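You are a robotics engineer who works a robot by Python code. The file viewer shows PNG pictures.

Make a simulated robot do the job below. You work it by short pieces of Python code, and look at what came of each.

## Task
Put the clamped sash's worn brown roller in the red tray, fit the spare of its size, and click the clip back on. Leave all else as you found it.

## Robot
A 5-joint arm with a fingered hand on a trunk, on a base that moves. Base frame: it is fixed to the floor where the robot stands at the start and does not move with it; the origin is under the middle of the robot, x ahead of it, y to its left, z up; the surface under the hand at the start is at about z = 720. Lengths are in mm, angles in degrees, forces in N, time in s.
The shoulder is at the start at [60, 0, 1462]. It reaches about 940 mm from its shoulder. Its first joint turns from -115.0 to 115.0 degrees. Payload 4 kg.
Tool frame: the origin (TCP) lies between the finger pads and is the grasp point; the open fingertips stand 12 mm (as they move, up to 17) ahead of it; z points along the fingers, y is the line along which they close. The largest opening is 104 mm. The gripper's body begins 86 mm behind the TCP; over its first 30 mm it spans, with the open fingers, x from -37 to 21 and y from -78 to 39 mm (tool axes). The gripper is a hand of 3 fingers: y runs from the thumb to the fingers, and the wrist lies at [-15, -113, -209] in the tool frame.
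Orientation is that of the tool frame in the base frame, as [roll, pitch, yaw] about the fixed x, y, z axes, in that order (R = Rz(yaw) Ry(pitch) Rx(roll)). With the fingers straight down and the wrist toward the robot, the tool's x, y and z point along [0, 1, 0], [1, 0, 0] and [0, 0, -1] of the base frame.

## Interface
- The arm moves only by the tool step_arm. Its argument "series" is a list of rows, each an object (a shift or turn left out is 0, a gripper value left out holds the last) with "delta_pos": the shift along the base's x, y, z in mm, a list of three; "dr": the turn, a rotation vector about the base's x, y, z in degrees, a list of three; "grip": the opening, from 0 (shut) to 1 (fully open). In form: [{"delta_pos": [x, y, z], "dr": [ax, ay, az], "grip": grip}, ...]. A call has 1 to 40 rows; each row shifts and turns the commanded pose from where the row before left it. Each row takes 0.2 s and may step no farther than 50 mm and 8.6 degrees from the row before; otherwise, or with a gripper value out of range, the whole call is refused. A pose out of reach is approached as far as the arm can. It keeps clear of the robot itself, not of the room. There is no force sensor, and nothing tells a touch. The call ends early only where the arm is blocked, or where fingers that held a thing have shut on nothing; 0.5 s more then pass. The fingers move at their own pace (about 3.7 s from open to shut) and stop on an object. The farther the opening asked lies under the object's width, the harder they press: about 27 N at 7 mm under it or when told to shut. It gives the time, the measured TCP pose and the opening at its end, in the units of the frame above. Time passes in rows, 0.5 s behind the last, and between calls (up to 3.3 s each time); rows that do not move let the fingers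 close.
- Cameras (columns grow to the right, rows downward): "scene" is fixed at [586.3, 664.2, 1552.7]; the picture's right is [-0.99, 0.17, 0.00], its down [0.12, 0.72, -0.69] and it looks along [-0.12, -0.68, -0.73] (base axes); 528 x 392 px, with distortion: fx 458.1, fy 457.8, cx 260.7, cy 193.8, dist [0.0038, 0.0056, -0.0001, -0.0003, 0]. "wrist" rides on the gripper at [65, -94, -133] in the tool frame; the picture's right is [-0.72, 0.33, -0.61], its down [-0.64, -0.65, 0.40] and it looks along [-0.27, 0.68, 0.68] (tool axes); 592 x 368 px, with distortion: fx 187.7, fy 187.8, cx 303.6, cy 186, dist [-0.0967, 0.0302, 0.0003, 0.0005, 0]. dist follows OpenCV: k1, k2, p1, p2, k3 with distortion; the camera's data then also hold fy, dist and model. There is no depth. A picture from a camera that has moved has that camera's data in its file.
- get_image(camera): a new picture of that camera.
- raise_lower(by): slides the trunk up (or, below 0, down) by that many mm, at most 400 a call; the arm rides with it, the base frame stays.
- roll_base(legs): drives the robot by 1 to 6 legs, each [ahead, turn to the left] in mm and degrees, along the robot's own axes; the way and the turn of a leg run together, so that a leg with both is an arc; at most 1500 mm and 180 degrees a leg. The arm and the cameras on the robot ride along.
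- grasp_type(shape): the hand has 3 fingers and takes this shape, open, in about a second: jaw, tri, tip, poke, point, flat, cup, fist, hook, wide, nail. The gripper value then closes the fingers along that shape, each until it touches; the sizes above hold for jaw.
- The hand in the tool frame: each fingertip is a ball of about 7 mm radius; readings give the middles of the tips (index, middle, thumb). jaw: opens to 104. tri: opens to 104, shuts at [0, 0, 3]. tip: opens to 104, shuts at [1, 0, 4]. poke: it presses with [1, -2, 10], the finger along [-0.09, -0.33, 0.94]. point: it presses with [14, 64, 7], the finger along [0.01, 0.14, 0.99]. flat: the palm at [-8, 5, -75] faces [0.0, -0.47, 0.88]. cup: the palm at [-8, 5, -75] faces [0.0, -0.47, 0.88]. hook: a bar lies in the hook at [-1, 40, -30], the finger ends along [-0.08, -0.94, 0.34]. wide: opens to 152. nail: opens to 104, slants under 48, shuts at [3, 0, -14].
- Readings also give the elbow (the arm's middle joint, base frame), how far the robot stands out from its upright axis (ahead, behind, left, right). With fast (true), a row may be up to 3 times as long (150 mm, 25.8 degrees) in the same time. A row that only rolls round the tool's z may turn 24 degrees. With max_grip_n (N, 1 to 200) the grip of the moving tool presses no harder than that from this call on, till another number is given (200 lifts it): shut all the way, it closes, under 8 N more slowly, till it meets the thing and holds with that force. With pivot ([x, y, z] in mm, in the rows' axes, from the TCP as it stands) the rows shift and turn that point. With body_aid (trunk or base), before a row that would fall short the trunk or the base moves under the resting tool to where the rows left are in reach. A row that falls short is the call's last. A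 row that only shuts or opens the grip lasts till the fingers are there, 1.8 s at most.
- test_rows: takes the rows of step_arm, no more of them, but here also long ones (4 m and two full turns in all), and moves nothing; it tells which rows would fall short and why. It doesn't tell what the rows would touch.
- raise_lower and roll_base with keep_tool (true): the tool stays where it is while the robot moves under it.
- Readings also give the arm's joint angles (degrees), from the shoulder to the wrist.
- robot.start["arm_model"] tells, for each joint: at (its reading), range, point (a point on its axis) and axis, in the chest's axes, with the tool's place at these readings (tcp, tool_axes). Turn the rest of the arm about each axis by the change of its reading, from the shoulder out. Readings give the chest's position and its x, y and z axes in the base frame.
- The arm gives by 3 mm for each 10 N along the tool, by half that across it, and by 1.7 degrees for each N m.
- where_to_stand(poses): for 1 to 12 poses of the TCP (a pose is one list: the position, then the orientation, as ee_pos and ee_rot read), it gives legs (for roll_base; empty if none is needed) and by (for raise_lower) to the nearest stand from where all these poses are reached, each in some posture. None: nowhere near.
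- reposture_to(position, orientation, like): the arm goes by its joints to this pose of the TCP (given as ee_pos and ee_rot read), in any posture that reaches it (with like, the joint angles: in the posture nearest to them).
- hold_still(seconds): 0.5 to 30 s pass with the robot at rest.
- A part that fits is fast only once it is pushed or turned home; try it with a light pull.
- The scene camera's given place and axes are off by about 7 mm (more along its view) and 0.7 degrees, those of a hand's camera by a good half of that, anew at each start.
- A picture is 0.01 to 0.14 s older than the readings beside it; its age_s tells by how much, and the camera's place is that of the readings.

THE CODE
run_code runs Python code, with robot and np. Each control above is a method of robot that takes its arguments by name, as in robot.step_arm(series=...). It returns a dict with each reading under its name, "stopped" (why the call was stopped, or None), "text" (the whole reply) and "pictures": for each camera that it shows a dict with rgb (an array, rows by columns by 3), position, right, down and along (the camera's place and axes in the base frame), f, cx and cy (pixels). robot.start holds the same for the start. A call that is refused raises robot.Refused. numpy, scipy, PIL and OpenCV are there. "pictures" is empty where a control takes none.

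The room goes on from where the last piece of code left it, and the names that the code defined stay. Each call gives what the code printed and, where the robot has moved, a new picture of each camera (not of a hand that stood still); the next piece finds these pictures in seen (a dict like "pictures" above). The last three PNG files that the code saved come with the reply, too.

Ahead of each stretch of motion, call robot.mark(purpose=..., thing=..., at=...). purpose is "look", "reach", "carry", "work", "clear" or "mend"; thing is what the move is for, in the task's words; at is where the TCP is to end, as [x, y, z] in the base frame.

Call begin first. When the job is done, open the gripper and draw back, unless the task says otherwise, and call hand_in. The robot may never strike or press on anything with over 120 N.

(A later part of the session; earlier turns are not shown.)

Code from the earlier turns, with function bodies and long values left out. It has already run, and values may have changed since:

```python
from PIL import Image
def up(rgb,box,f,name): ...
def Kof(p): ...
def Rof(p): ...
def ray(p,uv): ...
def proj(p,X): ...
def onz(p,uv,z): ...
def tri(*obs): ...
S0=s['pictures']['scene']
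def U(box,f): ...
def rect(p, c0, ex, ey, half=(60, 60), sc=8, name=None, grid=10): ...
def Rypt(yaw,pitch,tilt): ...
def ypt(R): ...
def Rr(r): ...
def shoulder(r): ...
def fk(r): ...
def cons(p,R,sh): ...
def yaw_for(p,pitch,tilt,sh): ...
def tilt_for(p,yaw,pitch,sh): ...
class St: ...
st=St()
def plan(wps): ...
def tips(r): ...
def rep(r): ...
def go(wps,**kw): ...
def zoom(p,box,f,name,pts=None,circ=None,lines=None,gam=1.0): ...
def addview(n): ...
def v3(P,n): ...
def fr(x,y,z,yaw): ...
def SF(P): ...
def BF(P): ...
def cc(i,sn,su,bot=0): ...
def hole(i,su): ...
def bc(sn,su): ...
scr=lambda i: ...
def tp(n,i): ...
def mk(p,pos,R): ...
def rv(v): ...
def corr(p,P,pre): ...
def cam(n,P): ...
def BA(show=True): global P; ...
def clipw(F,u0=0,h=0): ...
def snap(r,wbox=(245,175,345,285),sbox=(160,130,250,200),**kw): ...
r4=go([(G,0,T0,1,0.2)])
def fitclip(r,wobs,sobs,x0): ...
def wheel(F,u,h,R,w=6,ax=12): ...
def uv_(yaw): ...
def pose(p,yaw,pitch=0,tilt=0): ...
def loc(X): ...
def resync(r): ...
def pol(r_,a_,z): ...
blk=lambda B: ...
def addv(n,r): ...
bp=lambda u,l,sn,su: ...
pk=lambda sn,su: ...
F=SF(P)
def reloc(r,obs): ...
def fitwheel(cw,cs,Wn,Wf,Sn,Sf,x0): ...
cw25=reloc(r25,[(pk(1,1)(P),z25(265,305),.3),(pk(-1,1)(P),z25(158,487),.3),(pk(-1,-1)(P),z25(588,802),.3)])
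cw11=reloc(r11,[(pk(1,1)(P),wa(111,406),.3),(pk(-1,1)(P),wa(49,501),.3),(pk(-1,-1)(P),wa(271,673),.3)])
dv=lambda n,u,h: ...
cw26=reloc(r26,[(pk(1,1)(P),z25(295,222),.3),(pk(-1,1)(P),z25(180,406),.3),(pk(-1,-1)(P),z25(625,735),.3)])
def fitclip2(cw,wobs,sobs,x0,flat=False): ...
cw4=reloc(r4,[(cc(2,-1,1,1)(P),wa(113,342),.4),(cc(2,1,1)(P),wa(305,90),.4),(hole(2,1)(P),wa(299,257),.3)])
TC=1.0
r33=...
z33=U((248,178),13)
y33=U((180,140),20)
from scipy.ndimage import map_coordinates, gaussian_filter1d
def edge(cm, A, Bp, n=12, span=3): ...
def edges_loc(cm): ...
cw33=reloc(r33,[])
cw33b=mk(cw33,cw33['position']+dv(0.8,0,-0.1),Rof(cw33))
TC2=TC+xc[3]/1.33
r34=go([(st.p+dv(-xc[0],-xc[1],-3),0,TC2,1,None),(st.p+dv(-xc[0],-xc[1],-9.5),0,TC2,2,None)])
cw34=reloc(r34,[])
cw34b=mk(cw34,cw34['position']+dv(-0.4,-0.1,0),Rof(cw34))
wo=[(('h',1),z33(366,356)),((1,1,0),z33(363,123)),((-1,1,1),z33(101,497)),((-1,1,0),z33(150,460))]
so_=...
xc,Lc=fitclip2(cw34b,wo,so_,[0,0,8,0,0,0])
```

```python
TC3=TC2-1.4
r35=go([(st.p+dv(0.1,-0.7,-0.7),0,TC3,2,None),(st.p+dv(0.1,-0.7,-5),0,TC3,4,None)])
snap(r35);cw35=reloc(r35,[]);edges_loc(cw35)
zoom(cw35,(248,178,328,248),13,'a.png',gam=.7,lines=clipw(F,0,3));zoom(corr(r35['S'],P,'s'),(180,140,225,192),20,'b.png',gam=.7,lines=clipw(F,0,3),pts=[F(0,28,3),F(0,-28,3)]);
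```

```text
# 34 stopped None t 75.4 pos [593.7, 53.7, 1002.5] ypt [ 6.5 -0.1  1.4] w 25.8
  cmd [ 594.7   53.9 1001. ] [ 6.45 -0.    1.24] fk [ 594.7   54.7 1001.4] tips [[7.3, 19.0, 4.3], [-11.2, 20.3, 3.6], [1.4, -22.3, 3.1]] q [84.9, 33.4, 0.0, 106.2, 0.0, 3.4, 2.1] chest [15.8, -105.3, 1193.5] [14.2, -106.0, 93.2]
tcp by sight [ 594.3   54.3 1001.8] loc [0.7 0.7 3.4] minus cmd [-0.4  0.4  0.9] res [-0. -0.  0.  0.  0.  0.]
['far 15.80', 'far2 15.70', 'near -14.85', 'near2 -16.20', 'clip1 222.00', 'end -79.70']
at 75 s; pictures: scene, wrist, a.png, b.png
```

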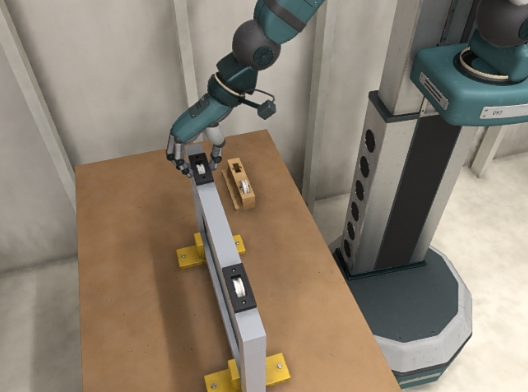

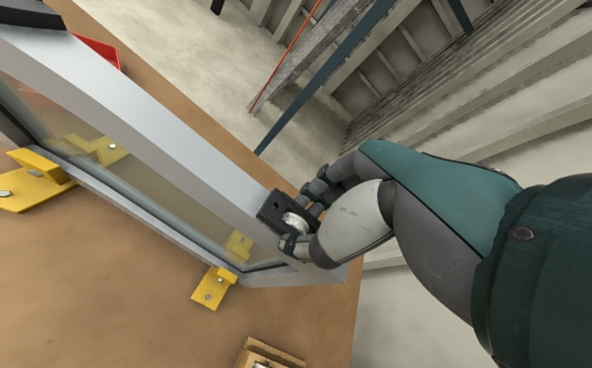

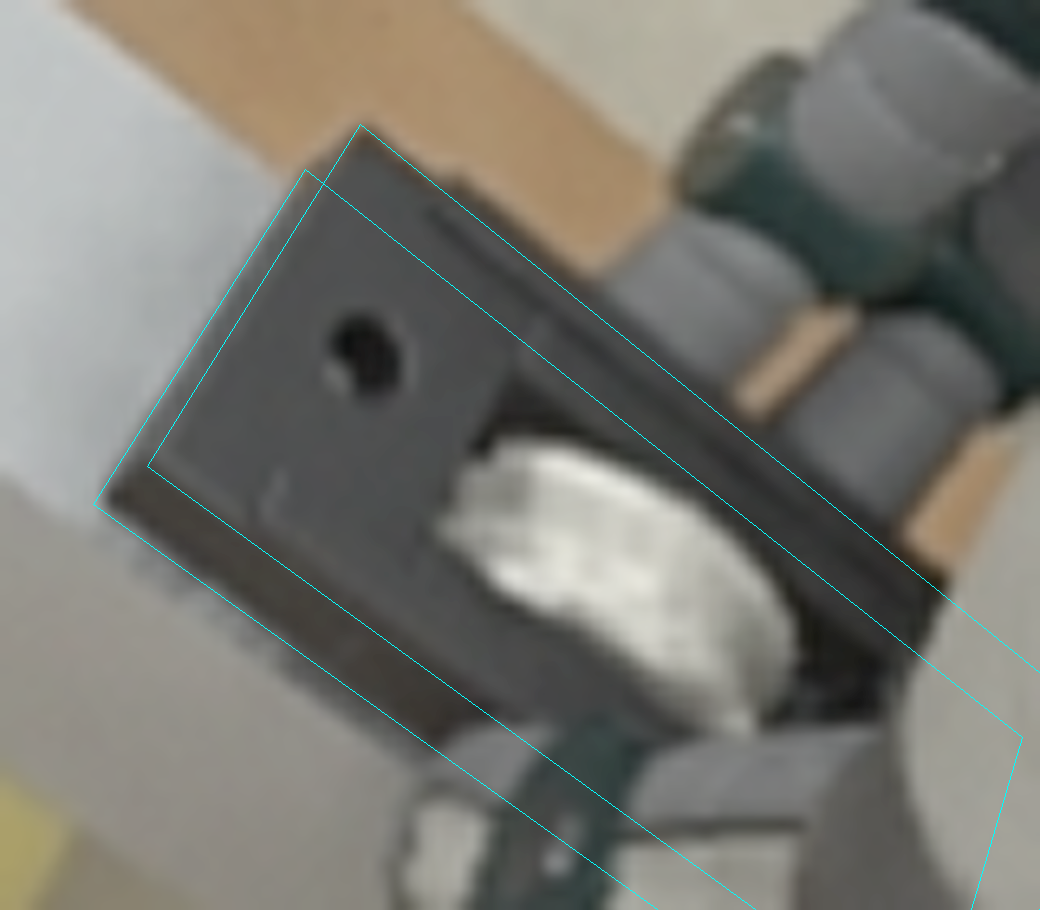

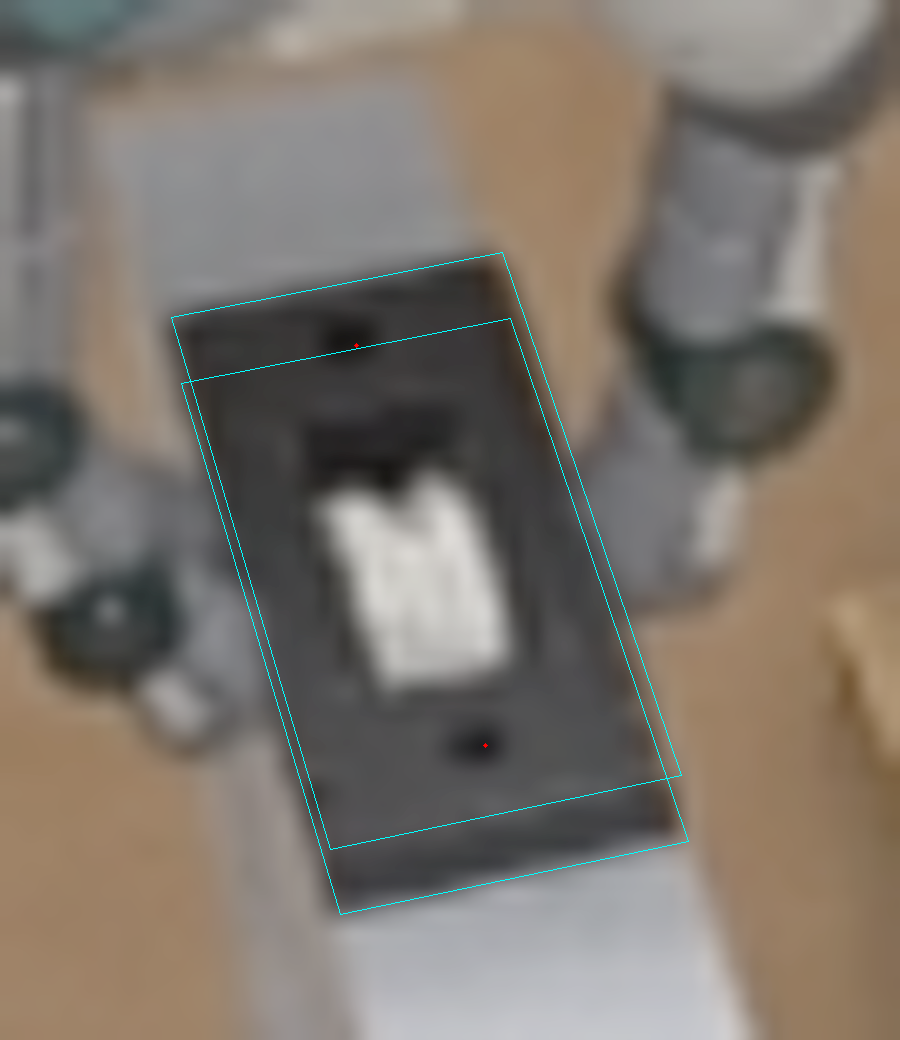

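```python
PH=st.p+dv(-0.6,0,-3.2)
r36=go([(PH,0,TC3,2,None),(PH+[0,0,-6.5],0,TC3,4,None)])
snap(r36);cw36=reloc(r36,[]);edges_loc(cw36)
zoom(cw36,(248,178,328,248),13,'a.png',gam=.7,lines=clipw(F,0,0));zoom(corr(r36['S'],P,'s'),(180,140,225,192),20,'b.png',gam=.7,lines=clipw(F,0,0),pts=[F(0,28,0),F(0,-28,0)]);
```

```text
# 35 stopped None t 77.1 pos [593.4, 54.5, 998.2] ypt [6.49 0.3  1.3 ] w 27.0
  cmd [594.1  53.8 991.3] [ 6.45 -0.    1.24] fk [594.7  54.9 997.4] tips [[6.1, 19.3, 4.1], [-10.5, 19.2, 2.4], [-0.5, -22.3, 2.3]] q [84.9, 33.9, 0.0, 106.3, 0.0, 2.5, 2.2] chest [14.8, -105.2, 1192.8] [14.2, -106.0, 93.2]
tcp by sight [594.2  54.7 997.7] loc [ 0.7  1.2 -0.8] minus cmd [0.  0.9 6.4] res [0. 0. 0. 0. 0. 0.]
['far 17.80', 'far2 17.50', 'near -13.90', 'near2 -14.80', 'clip1 223.35', 'end -81.90']
at 77 s; pictures: scene, wrist, a.png, b.png
```

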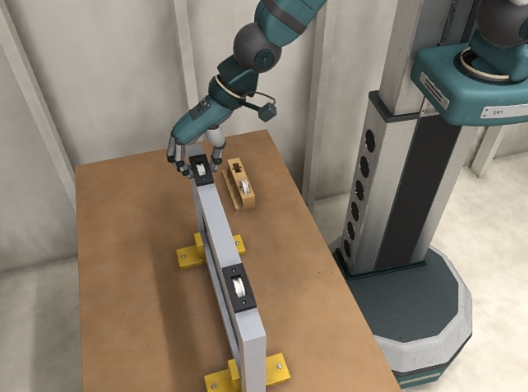

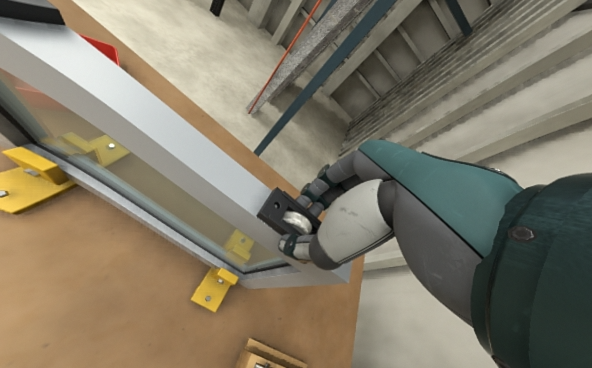

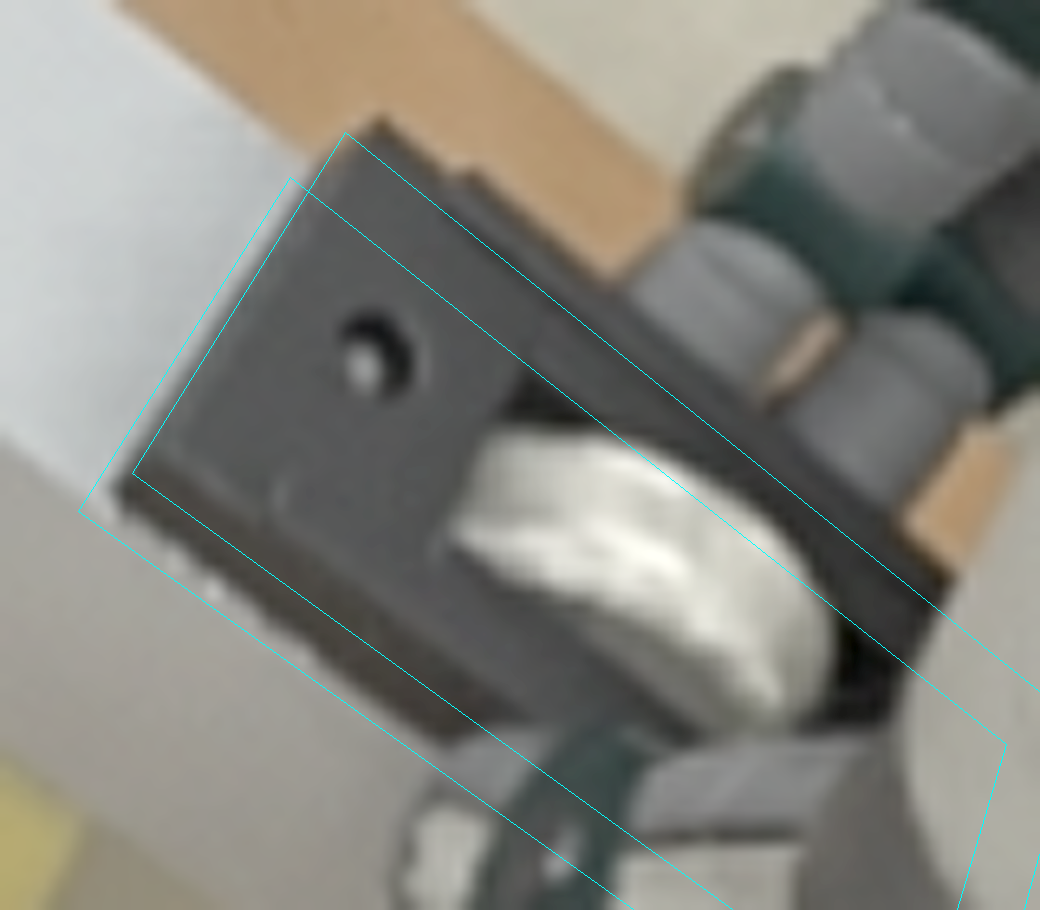

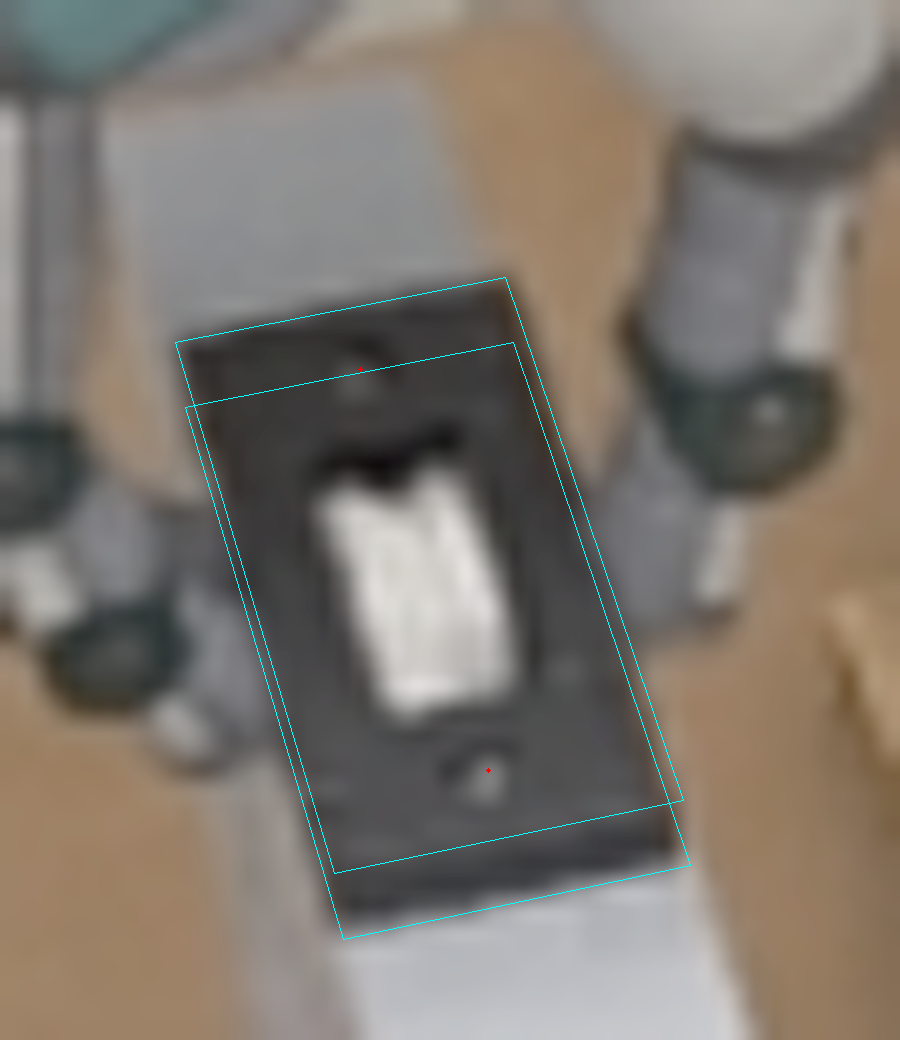

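```python
robot.mark(purpose='work',thing='clip (light pull to check the click)',at=[594,54,1000])
r37=go([(PH,0,TC3,2,None),(PH+[0,0,1.8],0,TC3,2,None)])
snap(r37);cw37=reloc(r37,[]);edges_loc(cw37)
zoom(cw37,(248,178,328,248),13,'a.png',gam=.7,lines=clipw(F,0,0));zoom(corr(r37['S'],P,'s'),(180,140,225,192),20,'b.png',gam=.7,lines=clipw(F,0,0),pts=[F(0,28,0),F(0,-28,0)])
def cliph(p):
    cm=corr(p,P,'s');o=[]
    for u,h in((-P['L']/2,0),(P['L']/2,-8)):
        o.append(np.mean([(onz(cm,q,P['z']+h)-F(0,0,0))@dv(0,1,0) for X,q,nr in edge(cm,F(-11,u,h),F(11,u,h),n=25)]).round(2))
    return o
for n,p in(('start',S0),('before removal',r4['S']),('3mm up',r35['S']),('pressed',r36['S']),('pulled',r37['S'])): print(n,cliph(p))
```

```text
# 36 stopped None t 78.2 pos [594.2, 54.8, 999.6] ypt [ 6.4 -0.1  1.2] w 26.0
  cmd [594.1  53.8 999.6] [ 6.45 -0.    1.24] fk [ 594.5   54.3 1000.2] tips [[6.1, 19.3, 4.1], [-10.5, 19.2, 2.4], [1.3, -22.1, 2.7]] q [84.9, 33.6, 0.0, 106.3, 0.0, 3.1, 2.2] chest [16.0, -105.6, 1194.5] [14.2, -106.0, 93.2]
tcp by sight [594.4  54.5 999.9] loc [0.8 1.  1.5] minus cmd [0.2 0.7 0.4] res [-0.  0. -0.  0.  0.  0.]
['far 16.70', 'far2 16.50', 'near -14.95', 'near2 -15.70', 'clip1 222.90', 'end -81.30']
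start [np.float64(-37.7), np.float64(36.57)]
before removal [np.float64(-37.73), np.float64(36.62)]
3mm up [np.float64(-40.92), np.float64(33.77)]
pressed [np.float64(-37.7), np.float64(36.55)]
pulled [np.float64(-37.71), np.float64(36.48)]
at 78 s; pictures: scene, wrist, a.png, b.png
```

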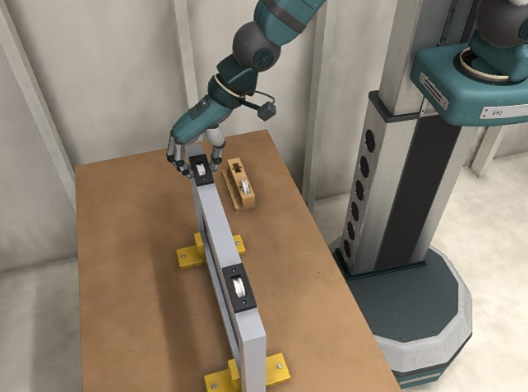

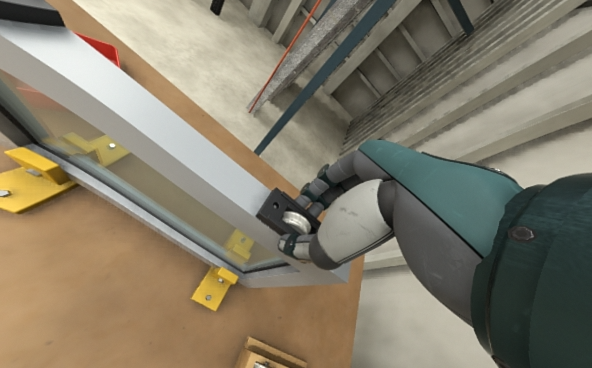

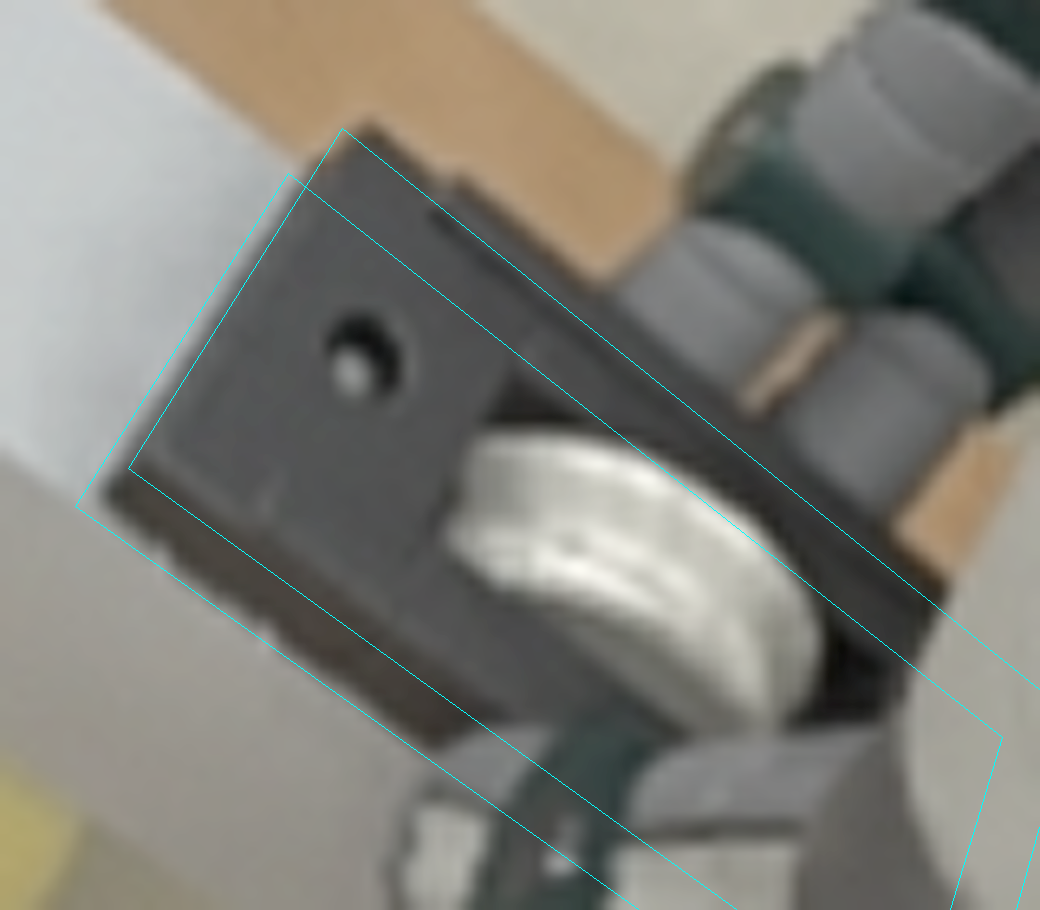

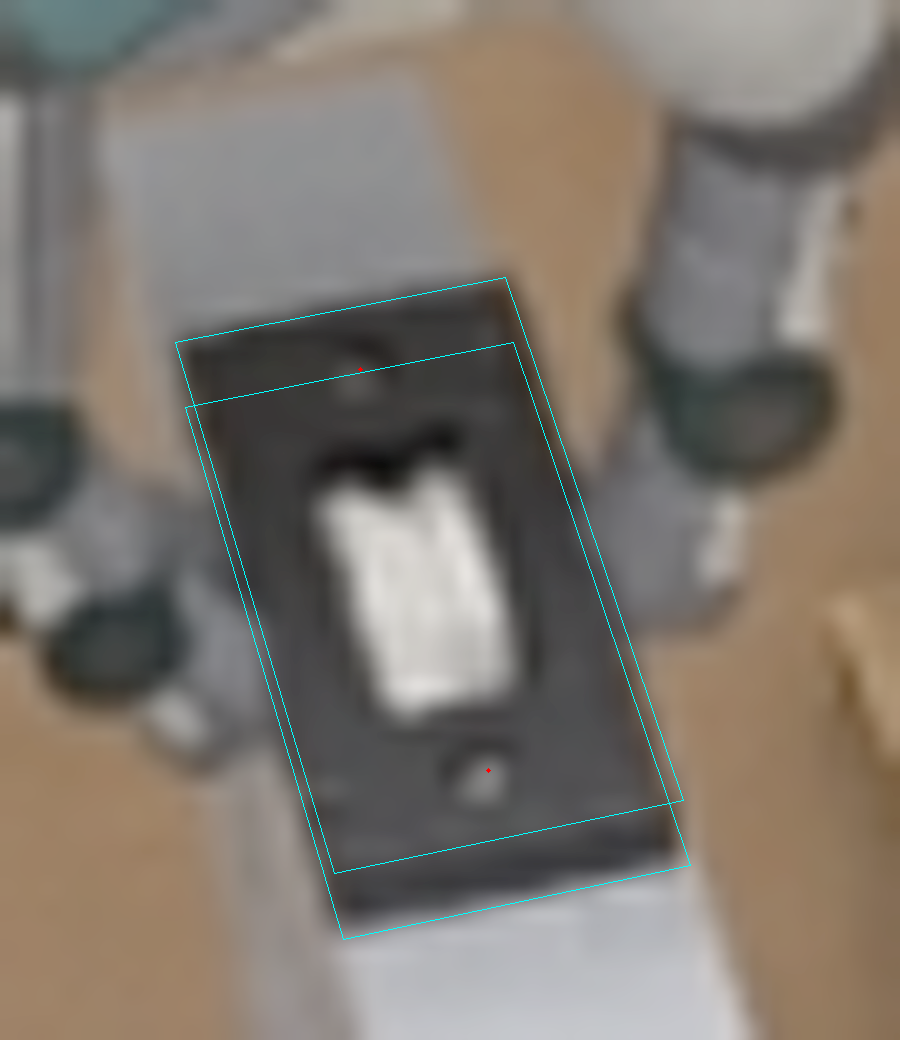

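```python
r38=go([(PH+[0,0,2.9],0,TC3,2,None)])
snap(r38);cw38=reloc(r38,[]);edges_loc(cw38);print(cliph(r38['S']))
zoom(cw38,(248,178,328,248),13,'a.png',gam=.7);zoom(corr(r38['S'],P,'s'),(180,140,225,192),20,'b.png',gam=.7,lines=clipw(F,0,0));
```

```text
# 37 stopped None t 78.8 pos [594.1, 54.7, 999.9] ypt [ 6.5 -0.1  1.2] w 26.0
  cmd [ 594.1   53.8 1000.7] [ 6.45 -0.    1.24] fk [ 594.2   54.3 1000.5] tips [[6.1, 19.3, 4.1], [-10.5, 19.2, 2.4], [1.3, -22.1, 2.7]] q [84.9, 33.5, 0.0, 106.4, 0.0, 3.1, 2.1] chest [16.2, -105.5, 1194.6] [14.2, -106.0, 93.2]
tcp by sight [ 594.2   54.4 1000.3] loc [0.6 0.9 1.8] minus cmd [ 0.   0.6 -0.4] res [-0.  0.  0.  0.  0.  0.]
['far 16.60', 'far2 16.40', 'near -14.95', 'near2 -15.80', 'clip1 222.90', 'end -81.40']
[np.float64(-37.69), np.float64(36.49)]
at 79 s; pictures: scene, wrist, a.png, b.png
```

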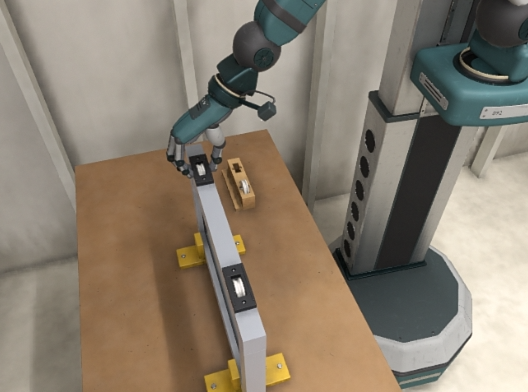

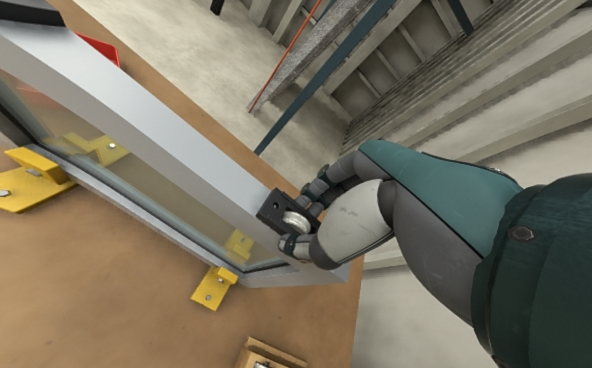

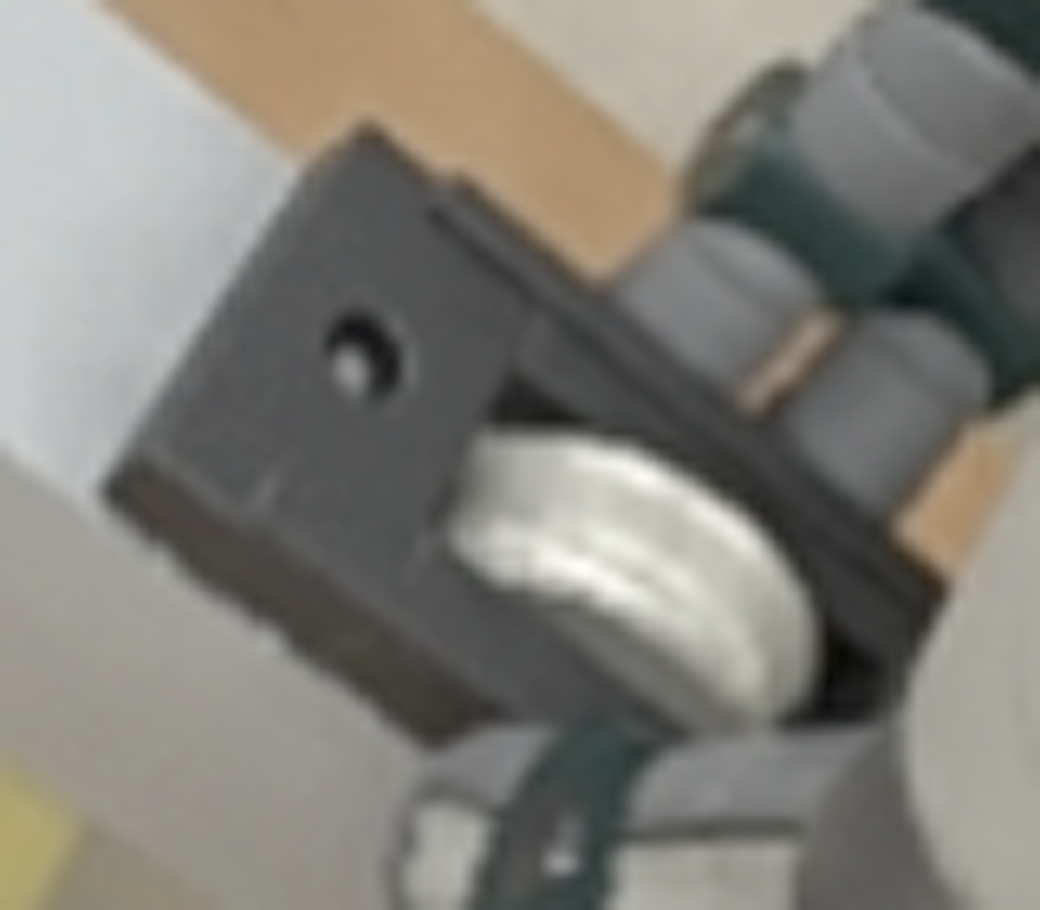

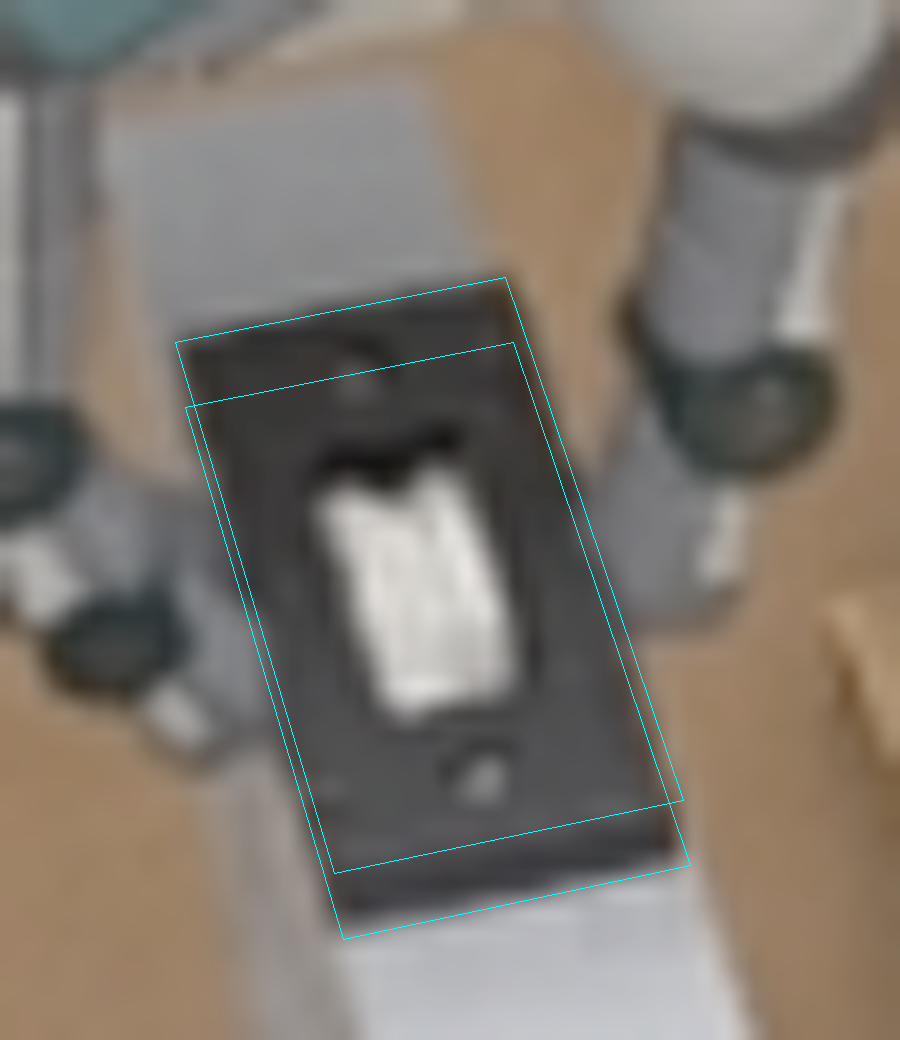

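```python
E=F(-110,20,110)
robot.mark(purpose='clear',thing='clip',at=[float(x) for x in E.round()])
r39=go([(PH+[0,0,1.5],0,TC3,1,0.3),(PH+[0,0,1.5],0,TC3,1,0.45),(PH+[0,0,45],0,TC3,3,1.0),(F(-25,5,85),0,TC3,2,None),(E,0,TC3,4,None)])
snap(r39);print(cliph(r39['S']))
zoom(r39['W'],(20,0,380,368),3,'a.png',gam=.8)
Image.fromarray(np.hstack([zoom(p,(165,135,300,392),4,None) for p in(S0,r39['S'])])).save('b.png')
```

```text
# 38 stopped None t 82.1 pos [482.1, 59.4, 1107.1] ypt [ 9.  -0.   1.3] w 97.0
  cmd [ 482.    59.  1108.5] [ 8.96 -0.    1.24] fk [ 481.8   59.  1108.6] tips [[5.9, 59.2, 2.3], [-11.0, 59.7, 3.5], [-0.3, -58.8, 2.7]] q [82.4, 6.9, 0.0, 125.1, 0.0, 11.0, 2.2] chest [15.8, -105.9, 1194.6] [14.2, -106.0, 93.2]
[np.float64(-37.68), np.float64(36.52)]
at 82 s; pictures: scene, wrist, a.png, b.png
```

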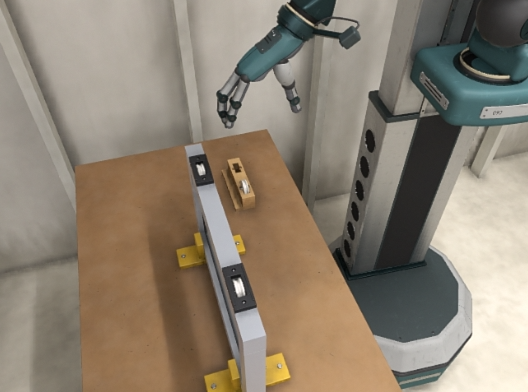

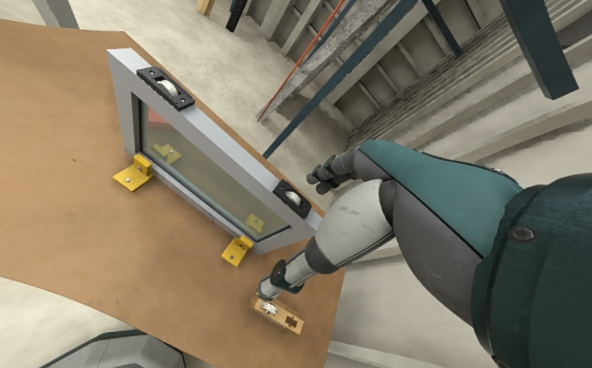

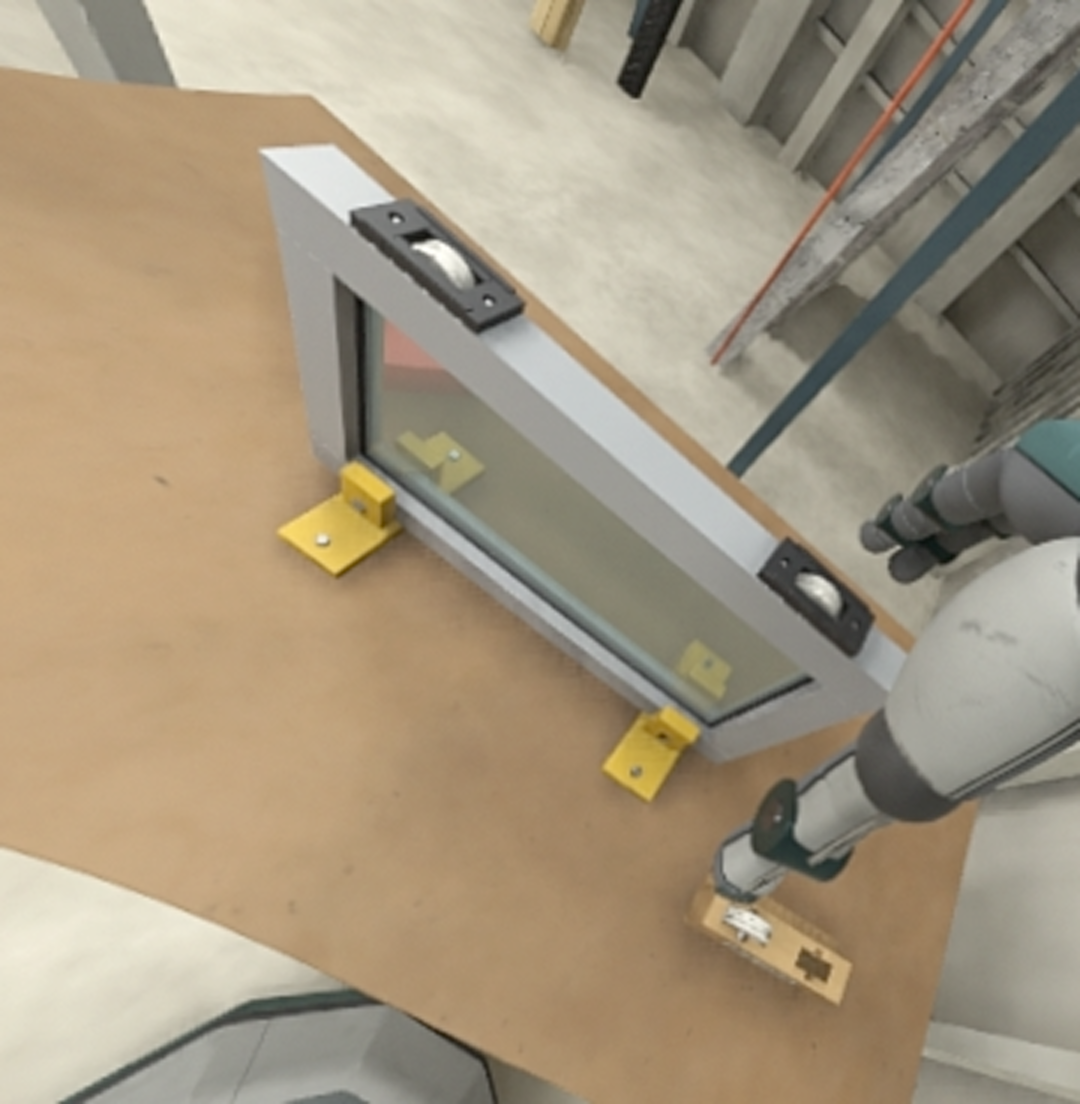

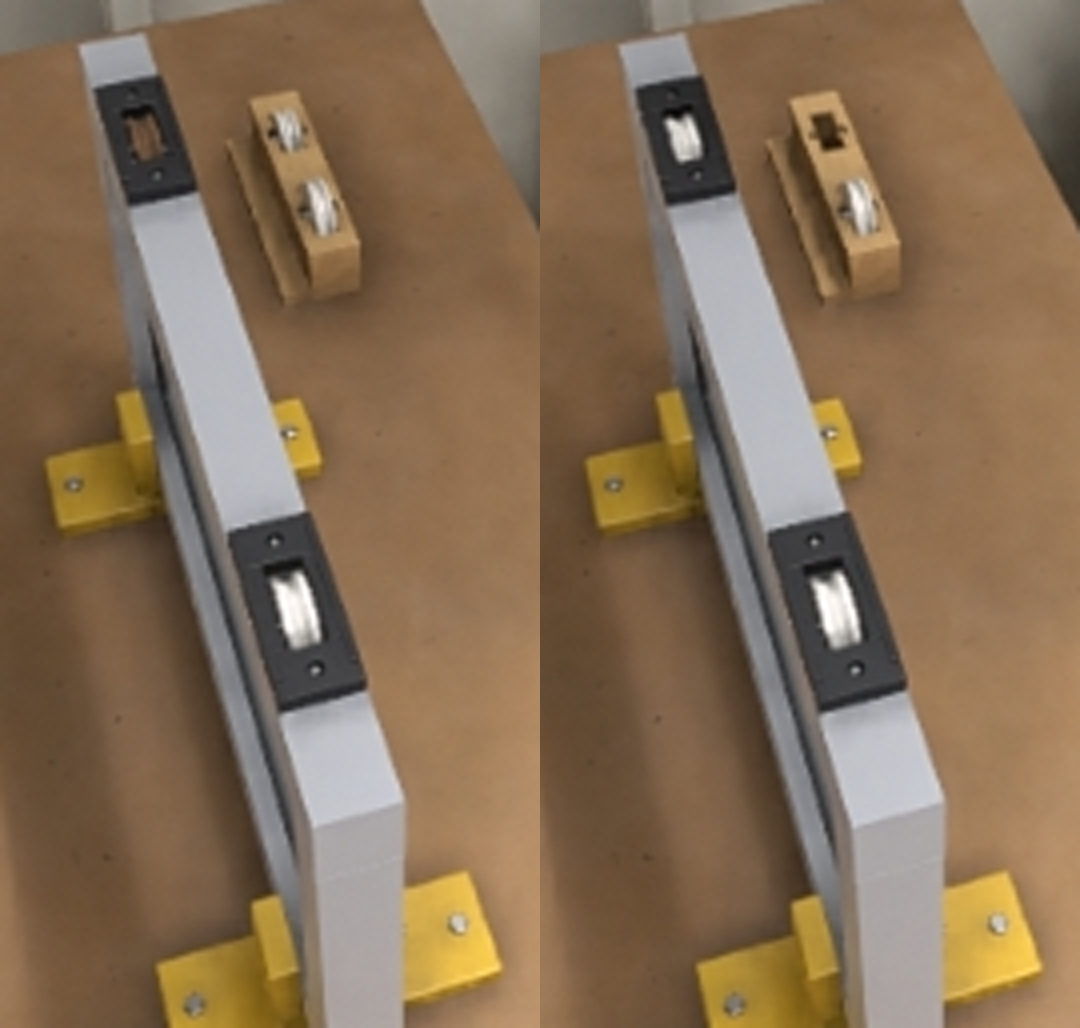

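Request:
hand_in()

```text
Handed in.
```

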